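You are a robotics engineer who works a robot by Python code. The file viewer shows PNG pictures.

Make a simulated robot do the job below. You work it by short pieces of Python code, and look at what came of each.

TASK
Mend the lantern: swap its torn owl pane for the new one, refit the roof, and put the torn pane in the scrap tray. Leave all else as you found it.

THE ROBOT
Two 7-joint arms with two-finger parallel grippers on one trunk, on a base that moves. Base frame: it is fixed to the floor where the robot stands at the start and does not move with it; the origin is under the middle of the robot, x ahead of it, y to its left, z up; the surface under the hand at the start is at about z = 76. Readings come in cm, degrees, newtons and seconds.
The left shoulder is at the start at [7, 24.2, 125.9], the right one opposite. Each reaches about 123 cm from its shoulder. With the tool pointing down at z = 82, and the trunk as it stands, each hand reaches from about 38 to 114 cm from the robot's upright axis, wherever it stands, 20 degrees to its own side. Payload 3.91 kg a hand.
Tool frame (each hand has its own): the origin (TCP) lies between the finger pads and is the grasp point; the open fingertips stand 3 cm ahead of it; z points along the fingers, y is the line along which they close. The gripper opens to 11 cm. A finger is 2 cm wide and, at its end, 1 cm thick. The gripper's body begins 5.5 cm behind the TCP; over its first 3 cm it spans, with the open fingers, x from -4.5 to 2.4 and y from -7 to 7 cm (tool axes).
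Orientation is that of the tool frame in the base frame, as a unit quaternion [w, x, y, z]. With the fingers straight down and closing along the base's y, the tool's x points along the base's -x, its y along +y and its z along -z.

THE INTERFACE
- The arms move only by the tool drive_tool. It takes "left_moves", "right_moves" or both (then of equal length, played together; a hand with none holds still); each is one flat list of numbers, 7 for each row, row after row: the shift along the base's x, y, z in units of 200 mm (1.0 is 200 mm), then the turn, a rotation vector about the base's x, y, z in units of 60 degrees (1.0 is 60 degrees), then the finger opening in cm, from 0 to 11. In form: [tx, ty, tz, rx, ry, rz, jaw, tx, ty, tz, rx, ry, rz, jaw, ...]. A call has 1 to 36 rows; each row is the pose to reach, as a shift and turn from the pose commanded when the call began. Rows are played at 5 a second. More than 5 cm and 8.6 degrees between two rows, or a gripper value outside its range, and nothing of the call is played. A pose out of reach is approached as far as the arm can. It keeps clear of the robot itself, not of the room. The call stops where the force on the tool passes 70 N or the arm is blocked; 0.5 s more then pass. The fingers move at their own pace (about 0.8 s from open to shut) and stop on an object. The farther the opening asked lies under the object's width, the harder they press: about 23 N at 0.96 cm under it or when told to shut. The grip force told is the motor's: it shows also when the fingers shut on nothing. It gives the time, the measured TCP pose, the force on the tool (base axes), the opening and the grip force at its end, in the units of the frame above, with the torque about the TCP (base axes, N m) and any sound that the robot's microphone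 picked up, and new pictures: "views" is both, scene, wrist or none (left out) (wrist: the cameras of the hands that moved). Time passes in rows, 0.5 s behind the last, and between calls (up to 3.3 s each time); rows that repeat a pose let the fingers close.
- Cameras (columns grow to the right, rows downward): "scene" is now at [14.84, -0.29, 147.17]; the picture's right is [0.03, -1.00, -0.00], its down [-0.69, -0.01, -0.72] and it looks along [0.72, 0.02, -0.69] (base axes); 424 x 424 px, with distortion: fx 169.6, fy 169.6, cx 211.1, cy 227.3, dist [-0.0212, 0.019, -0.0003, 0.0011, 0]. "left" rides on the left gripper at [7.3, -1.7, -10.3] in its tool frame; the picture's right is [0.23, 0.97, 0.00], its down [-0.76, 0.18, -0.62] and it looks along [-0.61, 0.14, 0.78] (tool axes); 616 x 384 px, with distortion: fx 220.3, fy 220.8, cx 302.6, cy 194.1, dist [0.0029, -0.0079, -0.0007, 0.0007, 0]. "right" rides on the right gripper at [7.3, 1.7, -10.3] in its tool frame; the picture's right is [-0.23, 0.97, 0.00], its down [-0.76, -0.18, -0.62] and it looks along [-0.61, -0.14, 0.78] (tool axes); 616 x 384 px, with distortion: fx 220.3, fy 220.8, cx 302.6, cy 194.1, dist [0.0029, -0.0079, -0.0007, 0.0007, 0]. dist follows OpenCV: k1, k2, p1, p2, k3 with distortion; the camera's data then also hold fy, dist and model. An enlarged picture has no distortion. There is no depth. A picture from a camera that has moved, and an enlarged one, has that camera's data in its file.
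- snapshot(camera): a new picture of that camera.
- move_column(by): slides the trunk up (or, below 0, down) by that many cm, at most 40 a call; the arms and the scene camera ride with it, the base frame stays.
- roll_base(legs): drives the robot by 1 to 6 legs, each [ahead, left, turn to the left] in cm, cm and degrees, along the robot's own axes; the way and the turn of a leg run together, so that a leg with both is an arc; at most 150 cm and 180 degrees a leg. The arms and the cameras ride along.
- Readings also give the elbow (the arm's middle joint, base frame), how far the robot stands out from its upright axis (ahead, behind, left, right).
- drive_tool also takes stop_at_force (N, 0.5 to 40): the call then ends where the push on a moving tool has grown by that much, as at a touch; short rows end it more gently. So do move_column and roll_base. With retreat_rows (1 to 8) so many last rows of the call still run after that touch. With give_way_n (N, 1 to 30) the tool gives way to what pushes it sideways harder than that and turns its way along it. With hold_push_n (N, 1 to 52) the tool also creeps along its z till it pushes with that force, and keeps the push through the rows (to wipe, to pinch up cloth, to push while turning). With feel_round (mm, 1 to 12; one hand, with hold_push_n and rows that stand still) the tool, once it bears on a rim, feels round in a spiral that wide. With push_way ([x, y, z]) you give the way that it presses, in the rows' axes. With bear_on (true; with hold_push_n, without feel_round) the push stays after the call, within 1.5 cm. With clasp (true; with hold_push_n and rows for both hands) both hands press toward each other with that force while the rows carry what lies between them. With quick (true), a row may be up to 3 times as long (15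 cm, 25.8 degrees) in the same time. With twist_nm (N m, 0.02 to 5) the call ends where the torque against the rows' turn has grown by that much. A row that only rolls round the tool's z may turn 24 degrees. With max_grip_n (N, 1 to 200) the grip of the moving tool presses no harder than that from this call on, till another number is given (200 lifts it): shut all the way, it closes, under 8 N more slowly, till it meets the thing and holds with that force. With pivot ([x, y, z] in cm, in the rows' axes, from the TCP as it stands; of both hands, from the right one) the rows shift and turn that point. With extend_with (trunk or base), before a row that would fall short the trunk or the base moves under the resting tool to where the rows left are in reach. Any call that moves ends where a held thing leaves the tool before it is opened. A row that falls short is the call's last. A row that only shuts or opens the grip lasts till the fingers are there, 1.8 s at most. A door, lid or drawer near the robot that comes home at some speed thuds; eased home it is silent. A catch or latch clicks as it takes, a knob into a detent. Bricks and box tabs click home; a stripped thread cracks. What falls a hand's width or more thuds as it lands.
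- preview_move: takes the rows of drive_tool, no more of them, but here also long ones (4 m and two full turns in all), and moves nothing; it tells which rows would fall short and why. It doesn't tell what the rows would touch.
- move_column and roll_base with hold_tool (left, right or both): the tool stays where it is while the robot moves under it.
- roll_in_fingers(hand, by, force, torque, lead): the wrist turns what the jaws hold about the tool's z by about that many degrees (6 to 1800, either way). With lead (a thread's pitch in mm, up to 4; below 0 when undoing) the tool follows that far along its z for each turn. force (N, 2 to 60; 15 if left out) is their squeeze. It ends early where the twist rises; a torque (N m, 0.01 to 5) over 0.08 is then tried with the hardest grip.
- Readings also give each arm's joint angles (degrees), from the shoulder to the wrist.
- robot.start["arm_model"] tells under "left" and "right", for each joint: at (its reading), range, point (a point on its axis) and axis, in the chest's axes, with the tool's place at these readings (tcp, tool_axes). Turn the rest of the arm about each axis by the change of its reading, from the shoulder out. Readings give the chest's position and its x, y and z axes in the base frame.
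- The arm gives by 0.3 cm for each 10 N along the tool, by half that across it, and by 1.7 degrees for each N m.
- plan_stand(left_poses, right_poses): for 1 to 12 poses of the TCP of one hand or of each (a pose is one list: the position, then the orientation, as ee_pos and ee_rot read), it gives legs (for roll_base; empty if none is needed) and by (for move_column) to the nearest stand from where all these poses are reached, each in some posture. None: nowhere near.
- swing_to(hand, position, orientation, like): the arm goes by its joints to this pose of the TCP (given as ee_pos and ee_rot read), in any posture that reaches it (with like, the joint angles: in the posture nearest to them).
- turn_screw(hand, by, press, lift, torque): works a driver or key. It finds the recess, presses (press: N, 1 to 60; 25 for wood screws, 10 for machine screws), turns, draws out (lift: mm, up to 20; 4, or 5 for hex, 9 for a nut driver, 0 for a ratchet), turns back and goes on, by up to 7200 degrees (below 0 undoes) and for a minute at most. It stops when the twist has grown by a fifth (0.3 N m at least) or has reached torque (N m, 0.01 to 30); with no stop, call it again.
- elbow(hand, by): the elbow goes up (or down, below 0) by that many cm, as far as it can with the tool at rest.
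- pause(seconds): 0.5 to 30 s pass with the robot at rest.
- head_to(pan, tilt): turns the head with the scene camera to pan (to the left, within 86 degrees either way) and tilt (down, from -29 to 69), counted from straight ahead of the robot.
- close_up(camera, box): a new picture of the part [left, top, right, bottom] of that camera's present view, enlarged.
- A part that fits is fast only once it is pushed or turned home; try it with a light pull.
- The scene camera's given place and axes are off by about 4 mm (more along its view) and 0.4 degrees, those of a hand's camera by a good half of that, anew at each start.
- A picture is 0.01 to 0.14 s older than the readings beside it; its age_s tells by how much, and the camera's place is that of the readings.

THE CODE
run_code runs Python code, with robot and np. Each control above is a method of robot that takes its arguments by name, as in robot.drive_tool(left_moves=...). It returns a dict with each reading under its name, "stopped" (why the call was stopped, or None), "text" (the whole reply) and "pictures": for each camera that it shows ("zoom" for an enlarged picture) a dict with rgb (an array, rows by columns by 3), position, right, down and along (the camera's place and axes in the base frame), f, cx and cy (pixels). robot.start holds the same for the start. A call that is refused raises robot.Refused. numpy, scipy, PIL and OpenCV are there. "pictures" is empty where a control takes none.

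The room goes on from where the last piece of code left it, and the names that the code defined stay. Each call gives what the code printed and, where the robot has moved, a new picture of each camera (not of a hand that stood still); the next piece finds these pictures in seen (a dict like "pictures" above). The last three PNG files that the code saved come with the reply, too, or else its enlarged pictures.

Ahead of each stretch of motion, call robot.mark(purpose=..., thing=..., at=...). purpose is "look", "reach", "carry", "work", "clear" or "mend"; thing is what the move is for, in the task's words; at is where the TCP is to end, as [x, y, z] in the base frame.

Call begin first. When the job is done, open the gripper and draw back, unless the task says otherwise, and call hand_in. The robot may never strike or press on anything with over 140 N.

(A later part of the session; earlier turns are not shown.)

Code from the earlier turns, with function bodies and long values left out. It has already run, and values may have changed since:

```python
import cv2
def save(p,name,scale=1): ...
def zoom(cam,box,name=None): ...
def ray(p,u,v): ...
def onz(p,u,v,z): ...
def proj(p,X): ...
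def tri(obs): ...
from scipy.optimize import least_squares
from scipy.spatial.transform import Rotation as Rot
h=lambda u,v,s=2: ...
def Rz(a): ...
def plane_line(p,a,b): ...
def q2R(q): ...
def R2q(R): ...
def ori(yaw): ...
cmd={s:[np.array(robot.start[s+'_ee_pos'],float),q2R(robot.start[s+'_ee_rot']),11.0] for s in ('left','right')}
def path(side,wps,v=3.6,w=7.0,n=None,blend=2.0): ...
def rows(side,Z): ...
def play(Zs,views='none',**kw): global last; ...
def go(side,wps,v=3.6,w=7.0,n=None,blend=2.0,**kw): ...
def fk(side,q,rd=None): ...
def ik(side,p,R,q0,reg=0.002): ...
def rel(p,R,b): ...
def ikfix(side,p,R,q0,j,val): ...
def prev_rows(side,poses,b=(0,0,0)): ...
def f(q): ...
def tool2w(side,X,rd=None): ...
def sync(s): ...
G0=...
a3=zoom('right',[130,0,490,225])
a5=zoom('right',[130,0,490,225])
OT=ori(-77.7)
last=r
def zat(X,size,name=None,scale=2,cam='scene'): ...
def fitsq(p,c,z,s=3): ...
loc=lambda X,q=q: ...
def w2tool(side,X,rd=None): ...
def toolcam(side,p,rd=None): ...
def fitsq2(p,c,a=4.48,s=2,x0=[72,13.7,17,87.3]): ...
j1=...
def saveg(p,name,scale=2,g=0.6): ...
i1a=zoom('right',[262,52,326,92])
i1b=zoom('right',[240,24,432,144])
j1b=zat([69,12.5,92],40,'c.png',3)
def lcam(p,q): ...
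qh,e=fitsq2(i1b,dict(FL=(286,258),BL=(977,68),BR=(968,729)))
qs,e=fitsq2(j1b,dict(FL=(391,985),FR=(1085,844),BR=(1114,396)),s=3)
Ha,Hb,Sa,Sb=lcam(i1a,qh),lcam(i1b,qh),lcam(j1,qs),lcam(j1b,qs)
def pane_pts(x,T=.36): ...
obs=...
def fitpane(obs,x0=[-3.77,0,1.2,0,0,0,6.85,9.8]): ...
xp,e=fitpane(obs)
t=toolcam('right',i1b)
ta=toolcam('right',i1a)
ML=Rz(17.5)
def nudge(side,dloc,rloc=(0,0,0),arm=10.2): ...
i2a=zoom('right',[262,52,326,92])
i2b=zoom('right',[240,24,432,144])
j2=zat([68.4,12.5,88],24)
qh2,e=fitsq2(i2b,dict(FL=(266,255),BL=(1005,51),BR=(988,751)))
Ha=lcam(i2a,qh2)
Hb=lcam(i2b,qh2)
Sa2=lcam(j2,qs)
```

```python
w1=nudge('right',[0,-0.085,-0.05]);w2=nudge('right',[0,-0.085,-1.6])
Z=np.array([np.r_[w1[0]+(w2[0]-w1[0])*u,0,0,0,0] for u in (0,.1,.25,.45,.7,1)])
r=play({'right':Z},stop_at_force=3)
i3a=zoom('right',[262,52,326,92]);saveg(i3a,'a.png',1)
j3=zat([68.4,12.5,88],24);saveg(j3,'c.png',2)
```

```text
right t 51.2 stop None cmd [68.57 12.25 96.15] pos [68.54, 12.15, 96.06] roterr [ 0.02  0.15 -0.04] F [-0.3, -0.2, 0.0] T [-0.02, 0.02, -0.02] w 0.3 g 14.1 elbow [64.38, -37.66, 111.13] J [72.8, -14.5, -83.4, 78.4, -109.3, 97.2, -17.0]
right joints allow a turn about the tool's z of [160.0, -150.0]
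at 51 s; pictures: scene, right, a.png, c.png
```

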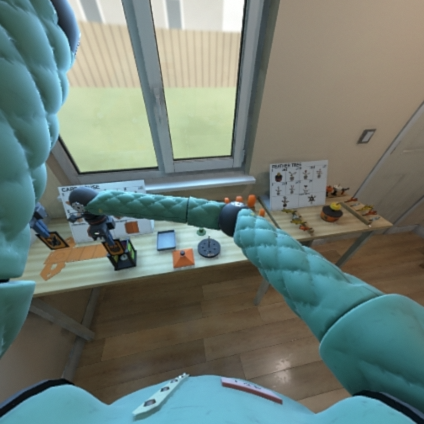

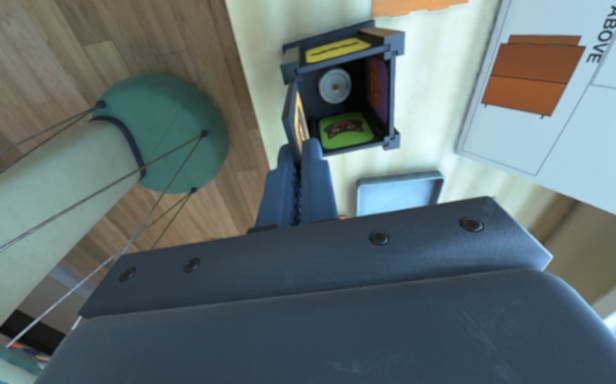

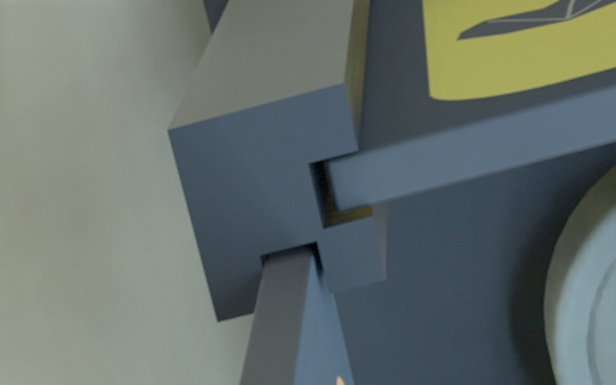

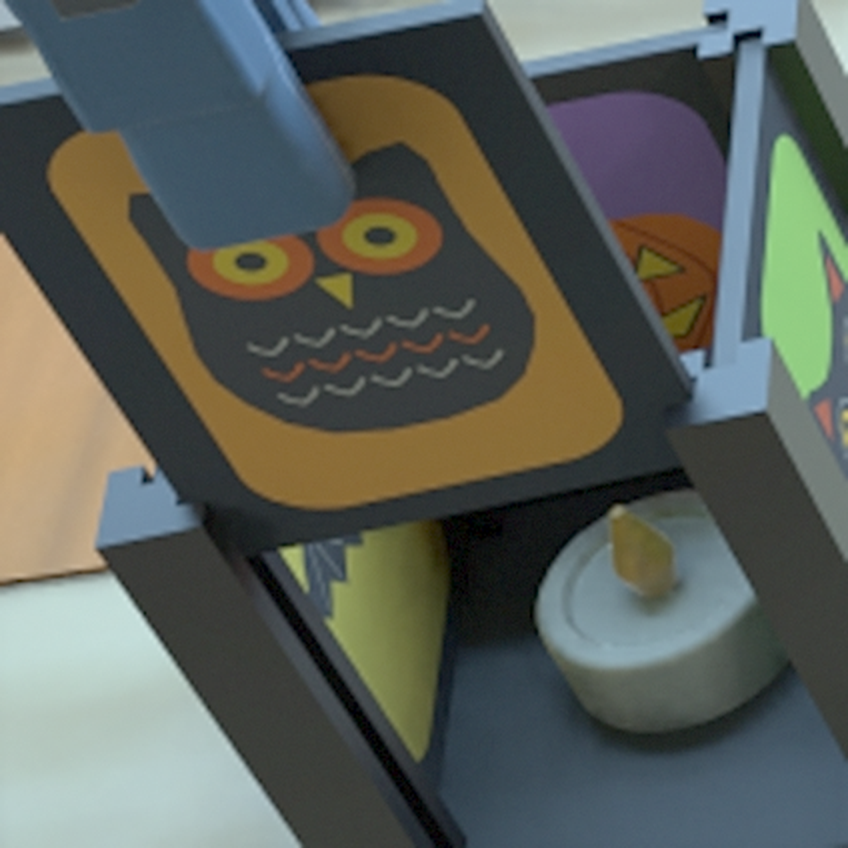

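```python
p=cmd['right'][0].copy()
ds=list(np.arange(0.5,8.01,0.5))+[8.25,8.45,8.6,8.75,8.9,9.05]
r=play({'right':np.array([np.r_[p-[0,0,d],0,0,0,0] for d in ds])},stop_at_force=5)
i4=zoom('right',[230,70,390,170]);saveg(i4,'a.png',2)
j4=zat([70,13,83],40);saveg(j4,'c.png',3)
```

```text
right t 55.9 stop stopped in row 21 (right hand): the force on the tool changed by as much as was asked; the commanded pose now lies on the row's line, as far along as the tool got cmd [68.46 12.13 87.57] pos [68.46, 12.13, 87.57] roterr [0. 0. 0.] F [0.0, -0.5, 0.2] T [-0.02, -0.06, 0.01] w 0.3 g 14.1 elbow [62.76, -38.02, 106.95] J [68.2, -14.4, -87.6, 75.4, -112.9, 92.2, -18.8]
right joints allow a turn about the tool's z of [160.0, -150.0]
stopped in row 21 (right hand) the force on the tool changed by as much as was asked; the commanded pose now lies on the row's line, as far along as the tool got
at 56 s; pictures: scene, right, a.png, c.png
```

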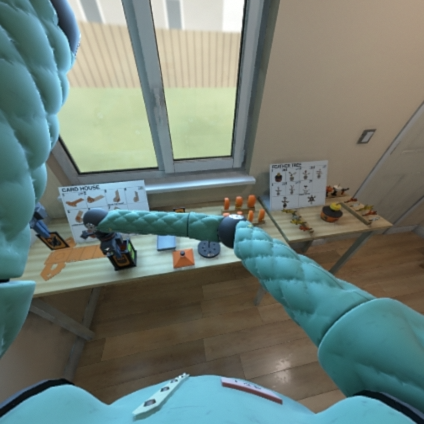

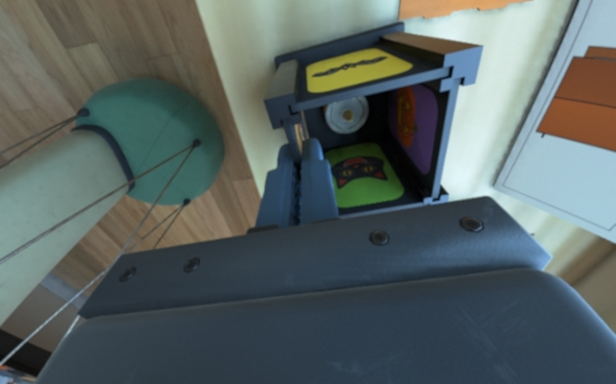

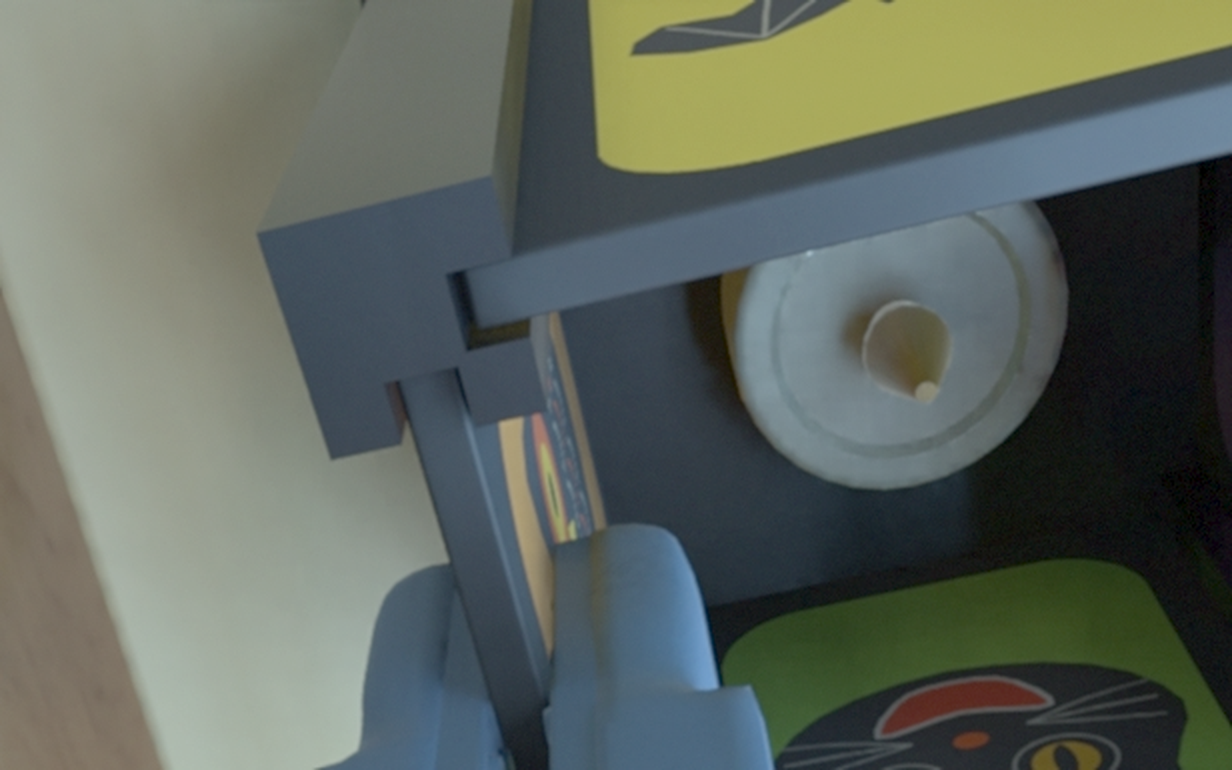

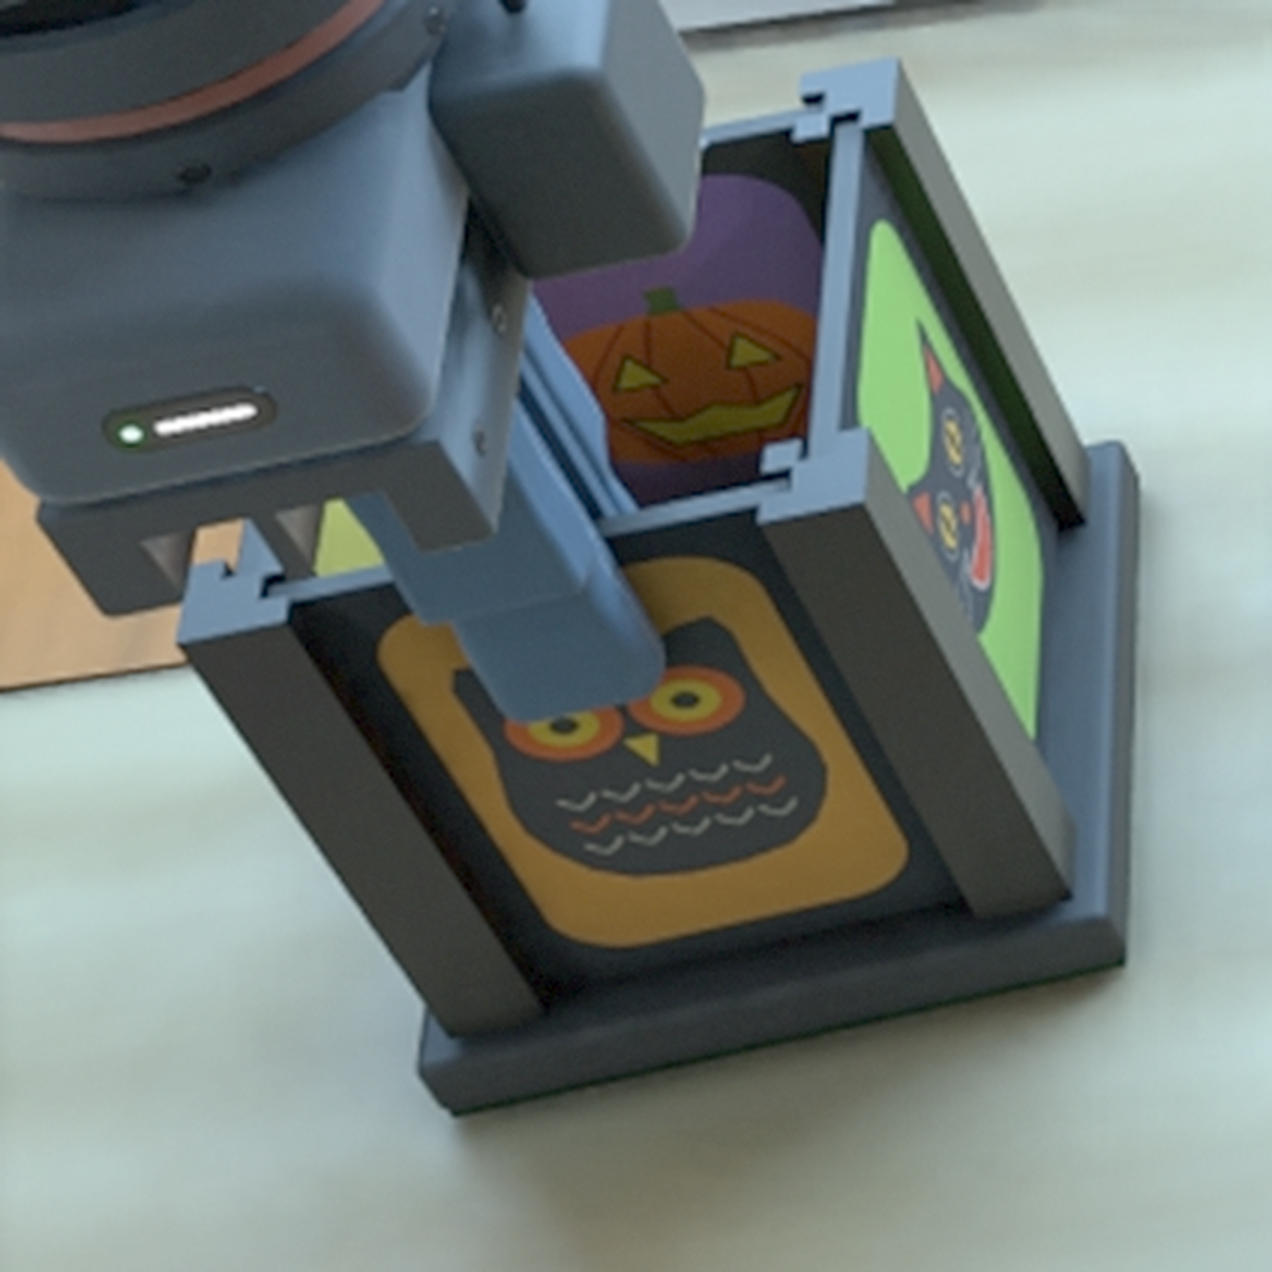

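```python
robot.mark(purpose='clear',thing='new owl pane',at=[68.5,12.1,93])
p=cmd['right'][0].copy()
r=go('right',[(None,None,2.2)],n=1)
robot.mark(purpose='reach',thing='lantern roof',at=[74.25,-14.9,82.4])
r=go('right',[(p+[0,0,6.5],None,2.2),([72,-3,94],ori(-75),4.5),([74.25,-14.9,86.5],OT,4.5)],blend=3.5)
k1=zoom('right',[130,0,490,225]);save(k1,'a.png',2)
top2=zat([72,13.7,86],30,'b.png',3)
k1s=zat([74.3,-14.9,79],44,'c.png',2)
```

```text
right t 56.5 stop None cmd [68.46 12.13 87.57] pos [68.52, 12.21, 87.57] roterr [0. 0. 0.] F [-0.4, 1.0, 0.2] T [0.0, 0.03, 0.0] w 2.22 g 0.2 elbow [62.96, -38.12, 107.18] J [68.2, -14.4, -87.6, 75.5, -112.9, 92.3, -18.8]
left_mean force [0.12, 0.18, -0.28]
right_mean force [-0.04, -0.19, -0.19]
right joints allow a turn about the tool's z of [160.0, -150.0]
right t 59.8 stop None cmd [ 74.25 -14.9   86.5 ] pos [74.33, -14.97, 86.66] roterr [ 0.03 -0.32  0.04] F [0.3, -0.4, -0.3] T [-0.02, 0.01, 0.01] w 4.51 g 0.1 elbow [64.2, -64.55, 105.4] J [67.2, 13.8, -85.3, 99.2, -112.9, 92.1, -18.8]
right joints allow a turn about the tool's z of [210.0, -150.0]
at 60 s; pictures: scene, right, a.png, b.png, c.png
```

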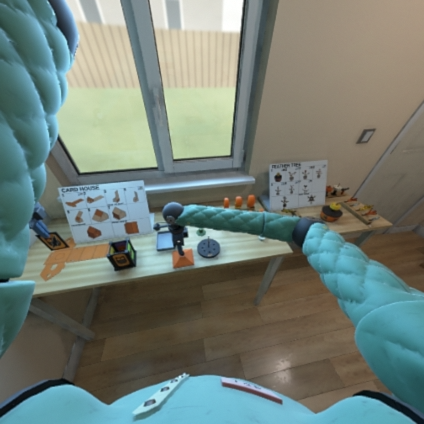

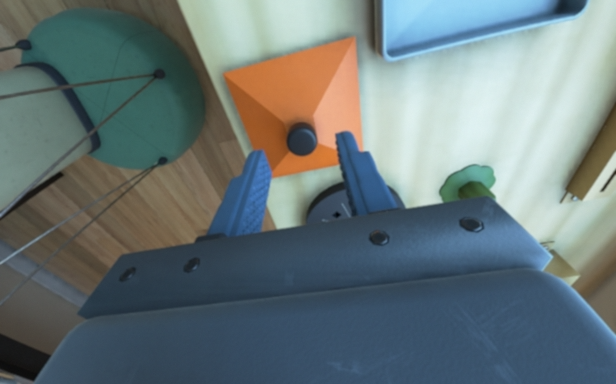

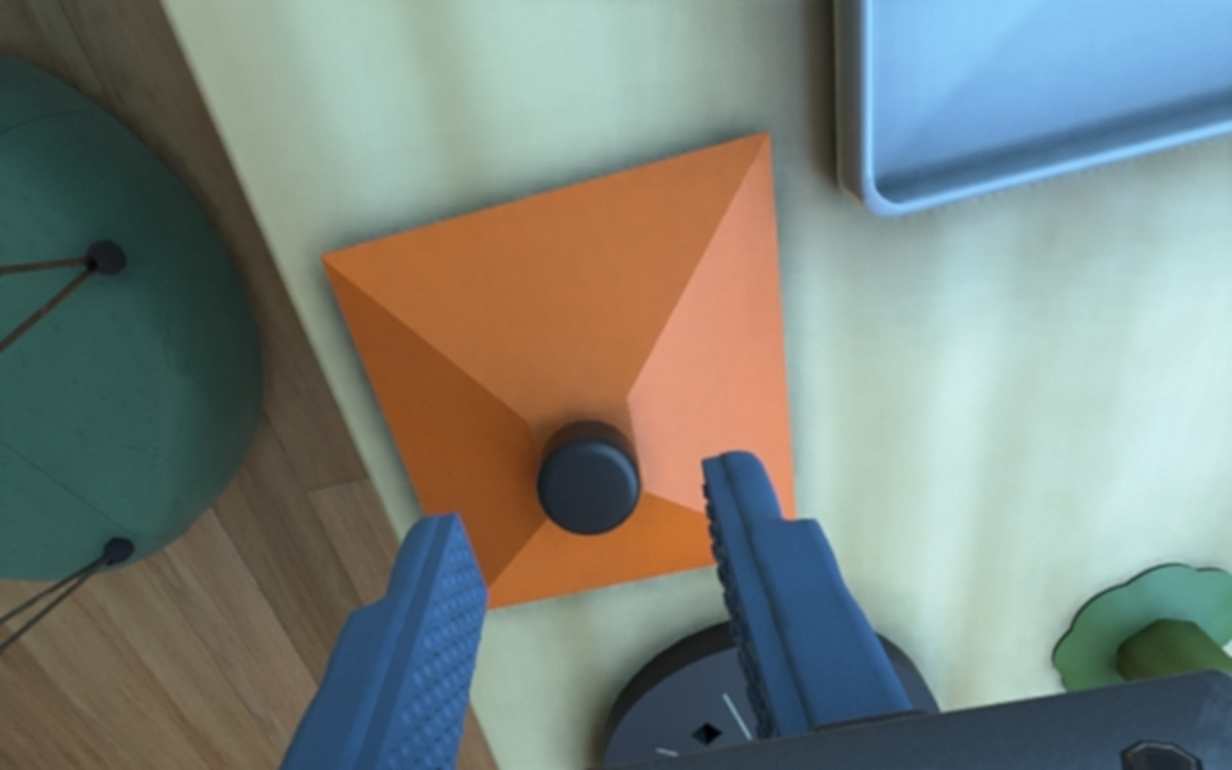

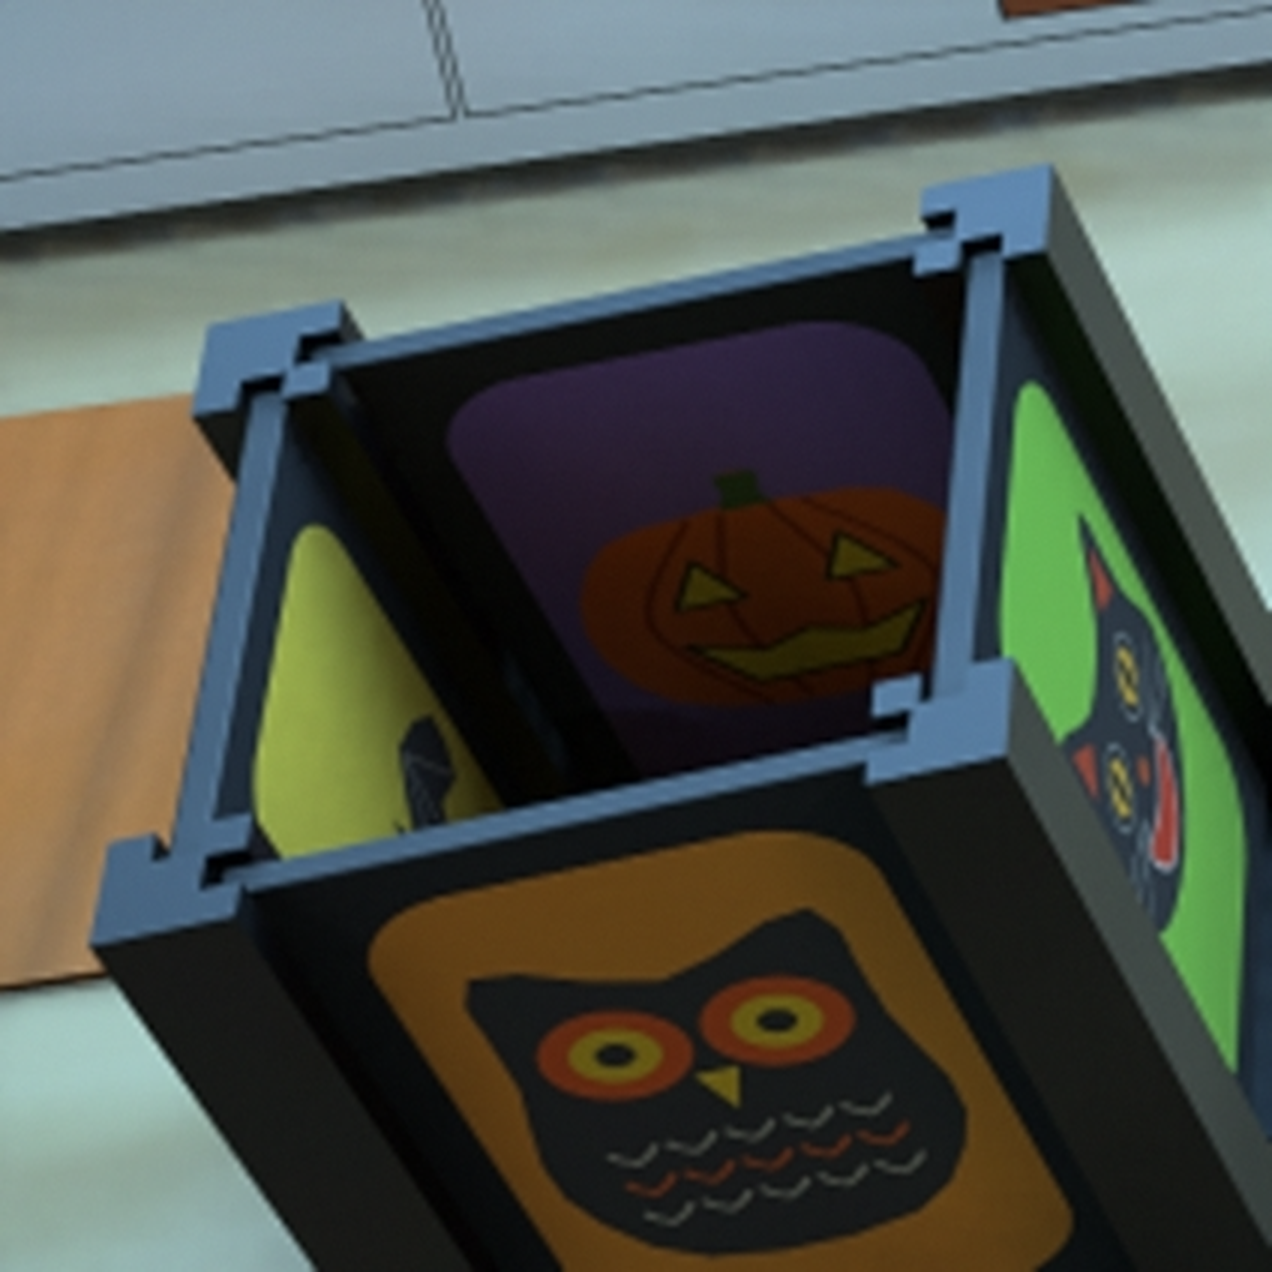

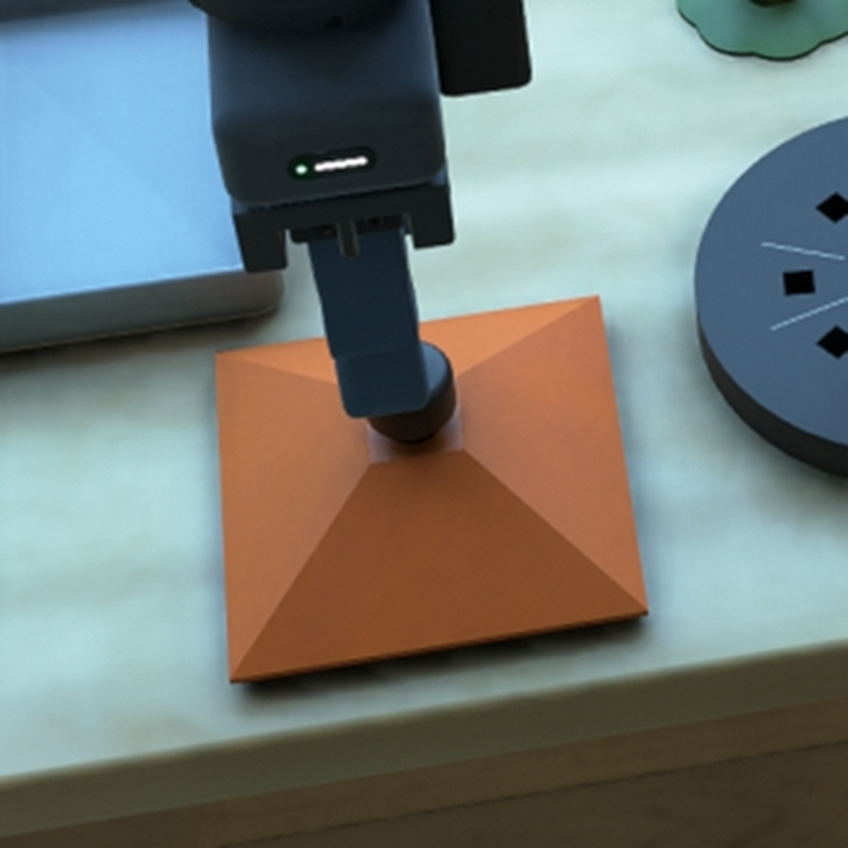

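```python
def roof_in_tool(p,c,rd):
    t=toolcam('right',p,rd)
    t2=dict(t);M=ori(-90).as_matrix()
    for k in('position','right','down','along'):t2[k]=M@t[k]
    return fitsq2(t2,c,a=5.31,x0=[0,0,0,-6])
g0,e=roof_in_tool(a3,dict(FL=(263,297),BL=(821,144),BR=(840,630)),G0);print(g0,e)
g1,e=roof_in_tool(k1,dict(FL=(321,258),BL=(770,132)),last);print(g1,e)
print(fitsq2(k1s,dict(FL=(230,682),BL=(216,351),BR=(599,295),FR=(648,611)),a=5.31,x0=[74,-15,12,77]))
d=Rz(12.3)@np.array([g1[0]-g0[0],g1[1]-g0[1],g1[3]-g0[3]]);print(d, cmd['right'][0]+d)
tgt=cmd['right'][0]+d
if abs(tgt[2]-82.3)<.3 and np.linalg.norm(d[:2])<.6:
    r=go('right',[(tgt+[0,0,.03],Rot.from_euler('z',g1[2]-g0[2],degrees=True)*OT,4.0)],v=1.5,stop_at_force=6)
    if not r['stopped']:
        r=go('right',[(None,None,0)],n=1,max_grip_n=20)
    k2=zoom('right',[130,0,490,225]);save(k2,'a.png',2);G1=dict(last)
```

```text
[ 0.02  0.13  0.26 -5.34] 0.46895804533164664
[-0.11  0.15  0.25 -9.52] 2.114575181622058e-11
(array([ 74.36, -14.81,  12.37,  76.42]), np.float64(1.0362132543644975))
[-0.13 -0.01 -4.19] [ 74.12 -14.91  82.31]
right t 62.1 stop None cmd [ 74.12 -14.91  82.34] pos [74.21, -14.82, 82.39] roterr [ 0.03 -0.32  0.21] F [-0.1, -0.2, -0.4] T [-0.03, -0.01, -0.01] w 4.14 g 0.0 elbow [63.32, -64.23, 104.11] J [65.2, 13.6, -87.2, 97.1, -115.1, 89.5, -19.8]
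right joints allow a turn about the tool's z of [210.0, -150.0]
right t 63.5 stop None cmd [ 74.12 -14.91  82.34] pos [74.21, -14.82, 82.41] roterr [ 0.36 -0.29 -0.04] F [0.1, 0.3, -1.0] T [0.01, 0.0, 0.0] w 2.26 g 18.5 elbow [63.38, -64.05, 103.8] J [65.2, 13.7, -87.2, 97.2, -115.2, 89.4, -19.7]
left_mean force [0.19, 0.18, 0.13]
right_mean force [-0.15, 0.06, 0.11]
right joints allow a turn about the tool's z of [210.0, -150.0]
at 64 s; pictures: scene, right, a.png
```

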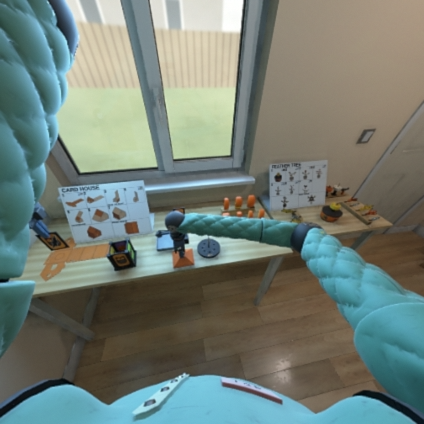

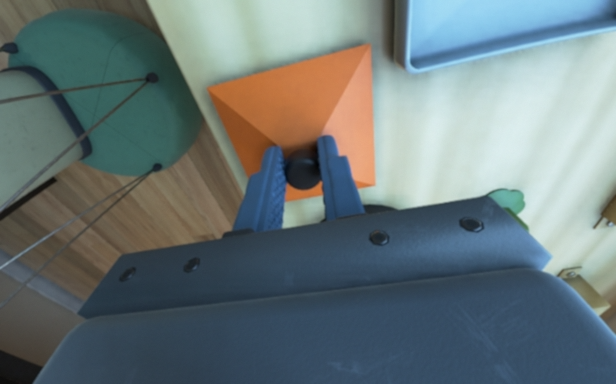

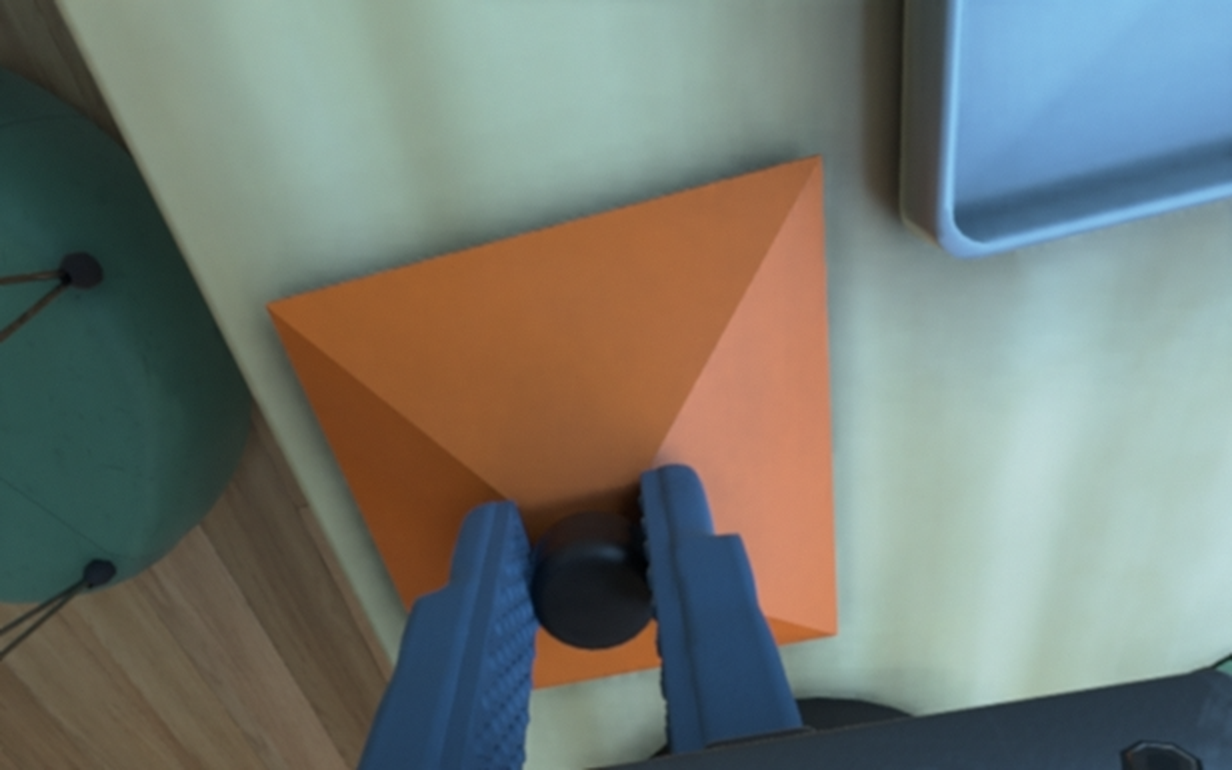

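```python
g2,e=roof_in_tool(k2,dict(FL=(266,305),BL=(822,155),BR=(837,635)),G1);print(g2,e,g2-g0)
off=ML@np.array([g2[0]-g0[0],g2[1]-g0[1],0])
T=np.array([71.97,13.66,94.9])-off+(cmd['right'][0]-last['right_ee_pos'])
robot.mark(purpose='carry',thing='lantern roof',at=[71.95,13.75,93.2])
p=cmd['right'][0].copy()
O2=ori(-72.7-(g2[2]-g0[2]))
r=go('right',[(p+[0,0,4.5],None,None),([72.5,-3,96.5],ori(-75),None),(T+[0.3,-1.5,1.9],O2,None),(T,O2,None)],v=3.0,blend=3.5)
k3=zoom('right',[130,0,490,225]);save(k3,'a.png',2)
k3s=zat([71,13.7,85],50);saveg(k3s,'b.png',3);K3=dict(last)
```

```text
[-0.08 -0.15 -0.02 -5.4 ] 0.2961110144613599 [-0.09 -0.28 -0.29 -0.07]
right t 67.0 stop None cmd [71.89 13.87 94.83] pos [71.83, 14.09, 94.76] roterr [ 0.37 -0.27 -0.34] F [-0.2, 0.2, -0.8] T [-0.01, 0.02, 0.01] w 2.26 g 17.9 elbow [63.54, -36.03, 111.32] J [72.9, -16.7, -83.7, 71.4, -110.0, 94.4, -21.5]
right joints allow a turn about the tool's z of [150.0, -150.0]
at 67 s; pictures: scene, right, a.png, b.png
```

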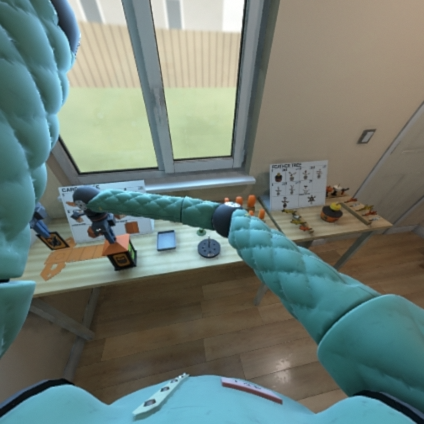

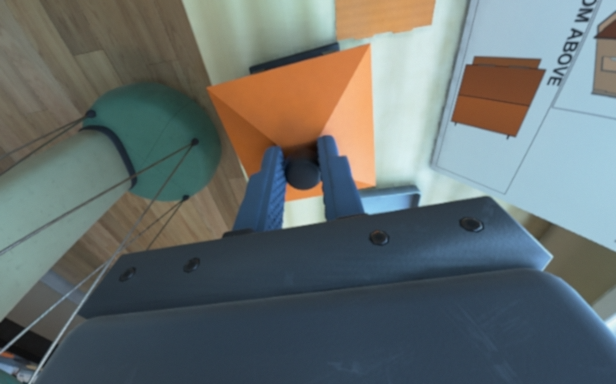

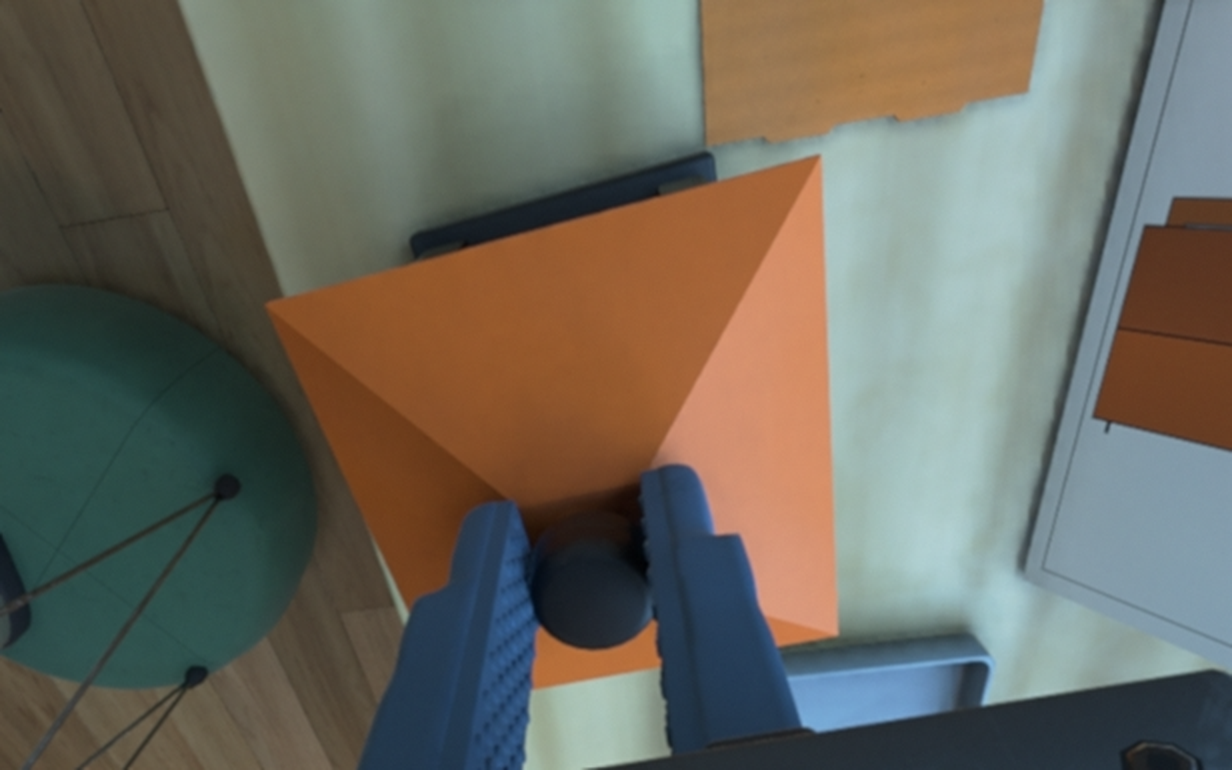

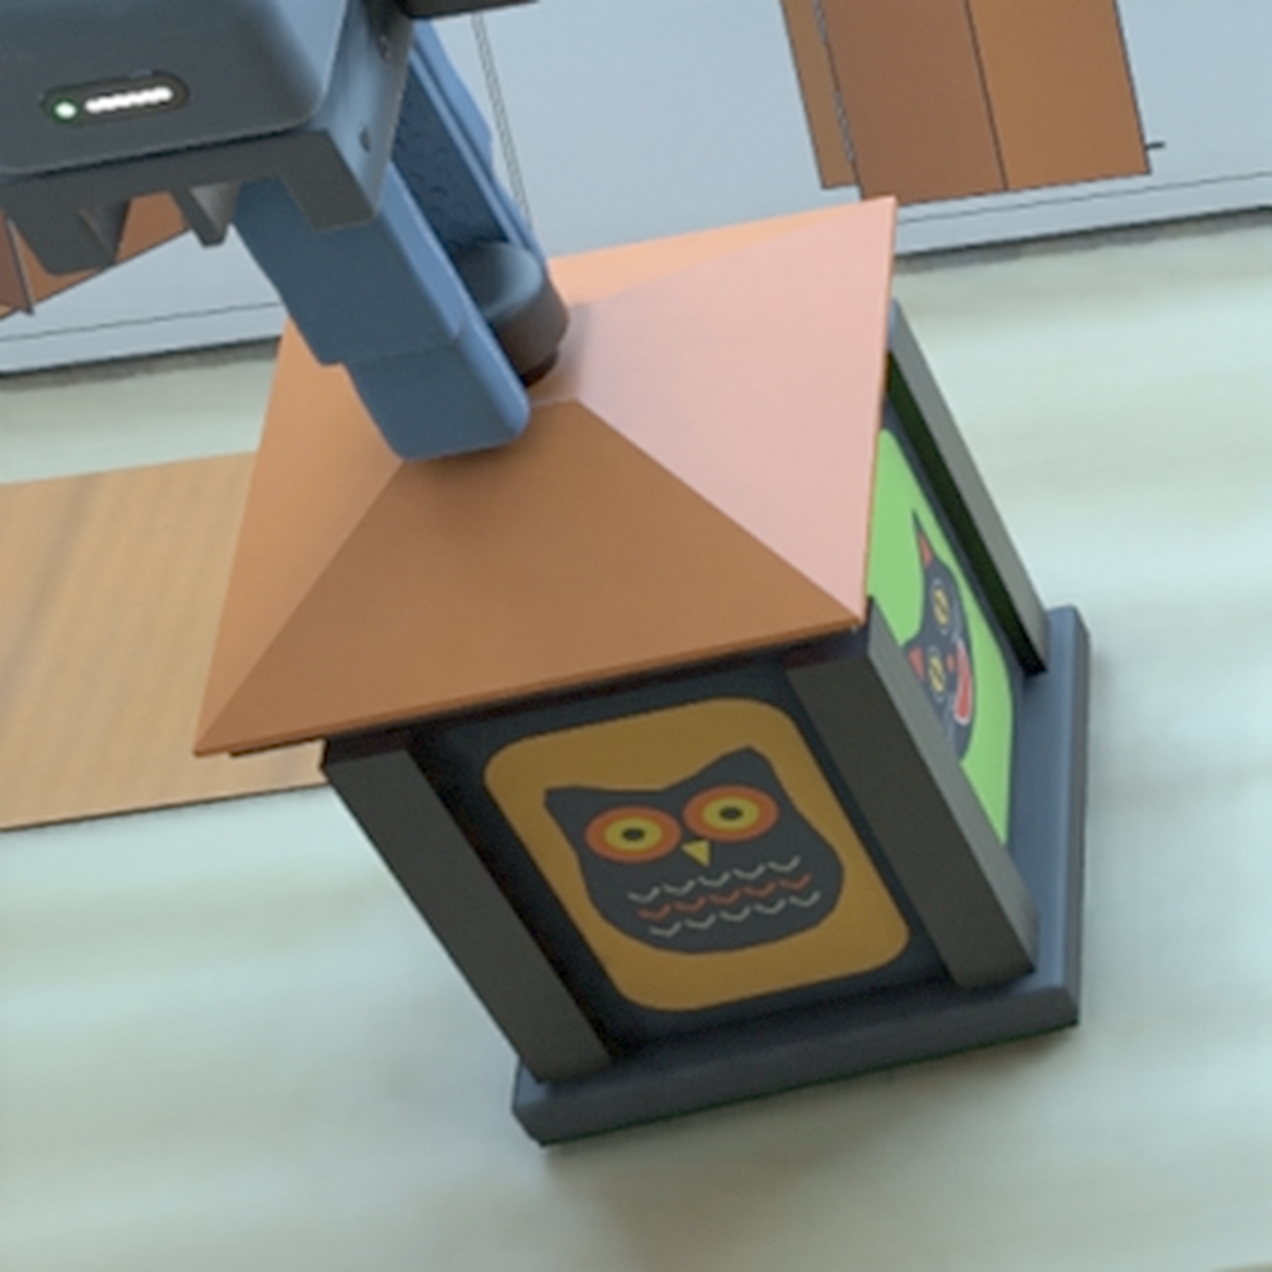

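```python
def relroof(p,roof,base):
    q,e=fitsq2(p,roof,a=5.31,x0=[72,13.7,17,89]);
    b=[onz(p,*h(*uv),77.7) for uv in base];yaw=np.degrees(np.arctan2(*(b[1]-b[0])[1::-1]))
    c=(b[0]+b[1])/2+ML@[0,-4.9,0]
    return q,ML.T@(np.r_[q[:2],q[3]]-c),q[2]-yaw,np.linalg.norm(b[1]-b[0])
def match(pa,pb,uv,r=9):
    A=cv2.resize(cv2.cvtColor(pa['rgb'],cv2.COLOR_RGB2GRAY),None,fx=8,fy=8,interpolation=cv2.INTER_CUBIC);B=cv2.resize(cv2.cvtColor(pb['rgb'],cv2.COLOR_RGB2GRAY),None,fx=8,fy=8,interpolation=cv2.INTER_CUBIC)
    u,v=int(uv[0]*4),int(uv[1]*4);R=r*4;Sr=R+110
    m=cv2.matchTemplate(B[v-Sr:v+Sr,u-Sr:u+Sr],A[v-R:v+R,u-R:u+R],cv2.TM_CCOEFF_NORMED);_,mx,_,l=cv2.minMaxLoc(m)
    return (uv[0]+(l[0]-110)/4,uv[1]+(l[1]-110)/4)
bb=[(411,218),(711,134)]
R0=dict(FL=(263,297),BL=(821,144),BR=(840,630))
for p in (a3,a5,k3):
    b=[match(a5,p,uv,12) for uv in bb];ro={k:match(a5,p,uv,16) for k,uv in R0.items()}
    print(b,ro);print(relroof(p,ro,b))
qa,e=fitsq2(k3s,dict(FL=(321,770),FR=(870,655),BR=(896,301)),s=3);print(qa,e)
qa=np.r_[fitsq(k3s,dict(FL=(321,770),FR=(870,655),BR=(896,301)),87.3)[0][:3],87.3]
C=lcam(k3s,qa)
for z in (1.6,1.7,1.8,1.9,2.0): print(z,[onz(C,*h(*uv,3),z) for uv in [(193,750),(858,622),(891,196)]])
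```

```text
[(399.5, 223.25), (718.75, 134.25)] {'FL': (257.0, 269.5), 'BL': (820.75, 144.0), 'BR': (841.0, 629.0)}
(array([71.85, 13.98, 15.74, 87.88]), array([-0.11,  0.09, 10.18]), np.float64(-1.4810520320162386), np.float64(9.656158873143683))
[(411.0, 218.0), (711.0, 134.0)] {'FL': (263.0, 297.0), 'BL': (821.0, 144.0), 'BR': (840.0, 630.0)}
(array([71.96, 13.91, 17.37, 89.61]), array([-0.  , -0.02, 11.91]), np.float64(0.1210076461305043), np.float64(9.65201001312076))
[(412.0, 233.25), (709.25, 151.5)] {'FL': (264.5, 303.5), 'BL': (821.0, 155.0), 'BR': (838.75, 634.75)}
(array([71.99, 13.99, 17.2 , 89.45]), array([-0.01,  0.23, 11.75]), np.float64(-0.01937758343679974), np.float64(9.601572961071103))
[72.21 13.8  17.55 87.07] 0.2555465476344949
1.6 [array([-4.88,  5.78,  1.6 ]), array([-5.12, -4.82,  1.6 ]), array([ 5.64, -4.81,  1.6 ])]
1.7 [array([-4.97,  5.72,  1.7 ]), array([-5.21, -4.86,  1.7 ]), array([ 5.52, -4.85,  1.7 ])]
1.8 [array([-5.07,  5.67,  1.8 ]), array([-5.31, -4.89,  1.8 ]), array([ 5.41, -4.89,  1.8 ])]
1.9 [array([-5.16,  5.61,  1.9 ]), array([-5.4 , -4.93,  1.9 ]), array([ 5.3 , -4.92,  1.9 ])]
2.0 [array([-5.26,  5.56,  2.  ]), array([-5.5 , -4.97,  2.  ]), array([ 5.19, -4.96,  2.  ])]
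at 67 s; pictures: none, as the robot has not moved
```

```python
print(relroof(a3,R0,[(399.5,223.25),(718.75,134.25)]))
e1=zat([66,17,88],12);saveg(e1,'a.png',2)
e2=zat([69,7.5,88],12);saveg(e2,'b.png',2)
e3=zat([78,10.5,88],12);saveg(e3,'c.png',2)
```

```text
(array([71.97, 13.8 , 17.36, 87.9 ]), array([-0.05, -0.12, 10.2 ]), np.float64(0.14381561266795373), np.float64(9.656158873143683))
at 67 s; pictures: a.png, b.png, c.png
```

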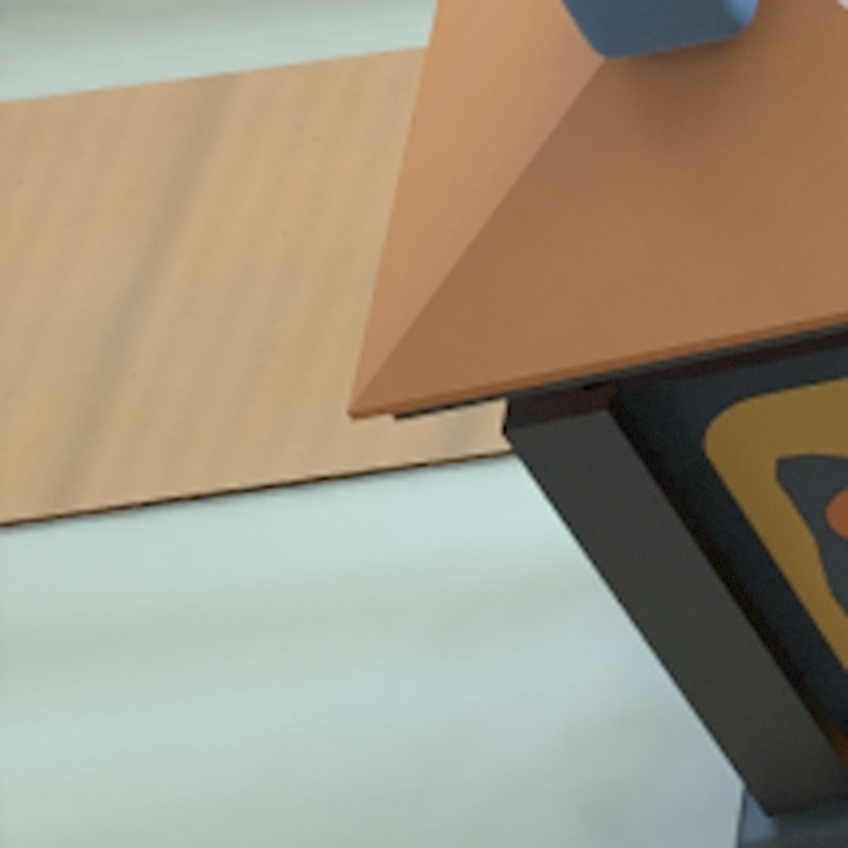

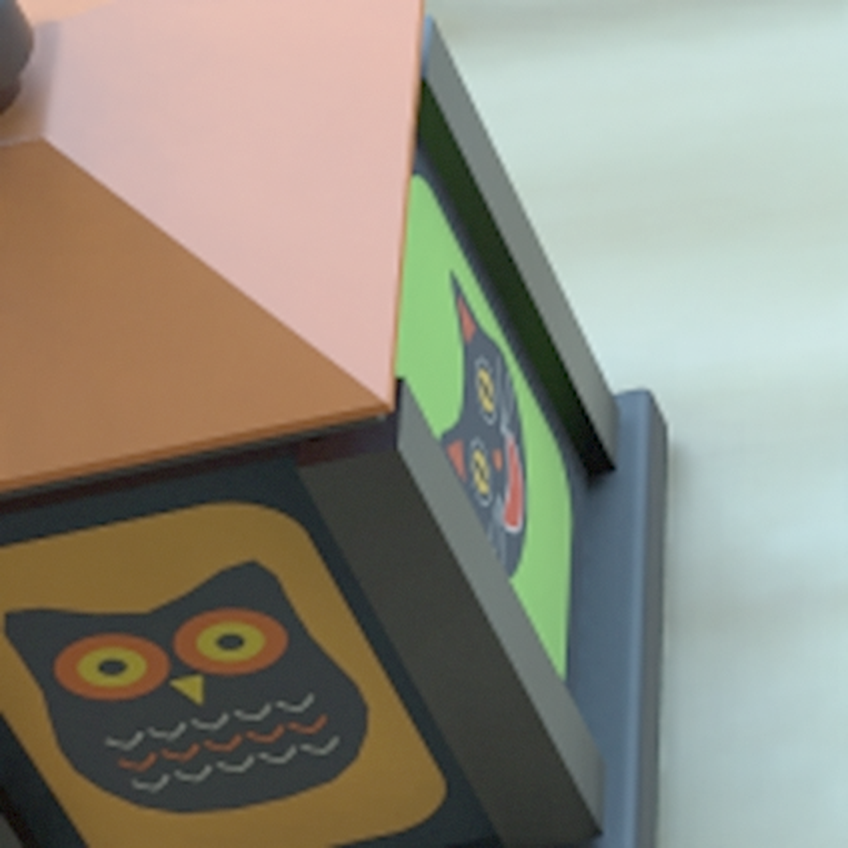

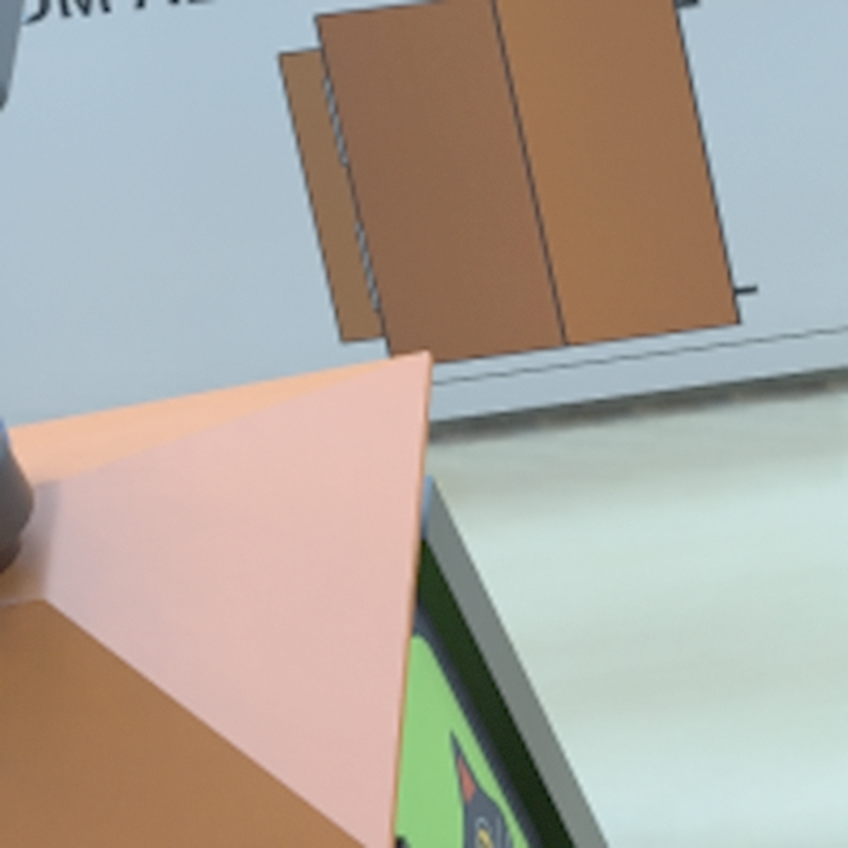

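```python
C1,C2,C3=[lcam(e,qa) for e in (e1,e2,e3)]
post=[onz(C1,*h(502,432),0),onz(C2,*h(397,447),0),onz(C3,*h(432,476),0)];print(post)
for z in (1.8,1.9,2.0):
    ro=[onz(C1,*h(348,410),z),onz(C2,*h(387,404),z),onz(C3,*h(427,351),z)]
    print(z,[a-b for a,b in zip(ro,post)])
print('skirt FL',[onz(C1,*h(396,421),z)-post[0] for z in (1.2,1.3,1.4)])
```

```text
[array([-4.43,  4.49,  0.  ]), array([-4.45, -4.46,  0.  ]), array([ 4.46, -4.5 ,  0.  ])]
1.8 [array([-0.66,  1.17,  1.8 ]), array([-0.81, -0.48,  1.8 ]), array([ 0.92, -0.44,  1.8 ])]
1.9 [array([-0.75,  1.12,  1.9 ]), array([-0.9 , -0.51,  1.9 ]), array([ 0.8 , -0.48,  1.9 ])]
2.0 [array([-0.85,  1.06,  2.  ]), array([-0.99, -0.55,  2.  ]), array([ 0.69, -0.52,  2.  ])]
skirt FL [array([-0.49,  0.83,  1.2 ]), array([-0.58,  0.77,  1.3 ]), array([-0.68,  0.72,  1.4 ])]
at 67 s; pictures: none, as the robot has not moved
```

```python
w1=nudge('right',[-0.02,-0.32,0],[-0.4,0,0.15],arm=5.7)
rv=(w1[1]*cmd['right'][1].inv()).as_rotvec(degrees=True)
Z=np.array([np.r_[w1[0]-[0,0,d],rv,0] for d in (.2,.45,.7,.9,1.1,1.3,1.45,1.6,1.75,1.9)])
r=play({'right':Z},stop_at_force=8)
k4=zoom('right',[130,0,490,225]);save(k4,'a.png',2)
k4s=zat([71,13.7,85],50);saveg(k4s,'b.png',3);K4=dict(last)
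```

```text
right t 69.7 stop stopped in row 10 (right hand): the force on the tool changed by as much as was asked; the commanded pose now lies on the row's line, as far along as the tool got cmd [71.97 13.68 93.31] pos [71.97, 13.68, 93.31] roterr [0. 0. 0.] F [-0.5, 1.3, 0.4] T [0.02, 0.0, -0.02] w 2.26 g 18.3 elbow [63.56, -36.33, 111.04] J [72.3, -16.4, -84.7, 70.9, -110.1, 93.9, -22.1]
right joints allow a turn about the tool's z of [160.0, -150.0]
stopped in row 10 (right hand) the force on the tool changed by as much as was asked; the commanded pose now lies on the row's line, as far along as the tool got
at 70 s; pictures: scene, right, a.png, b.png
```

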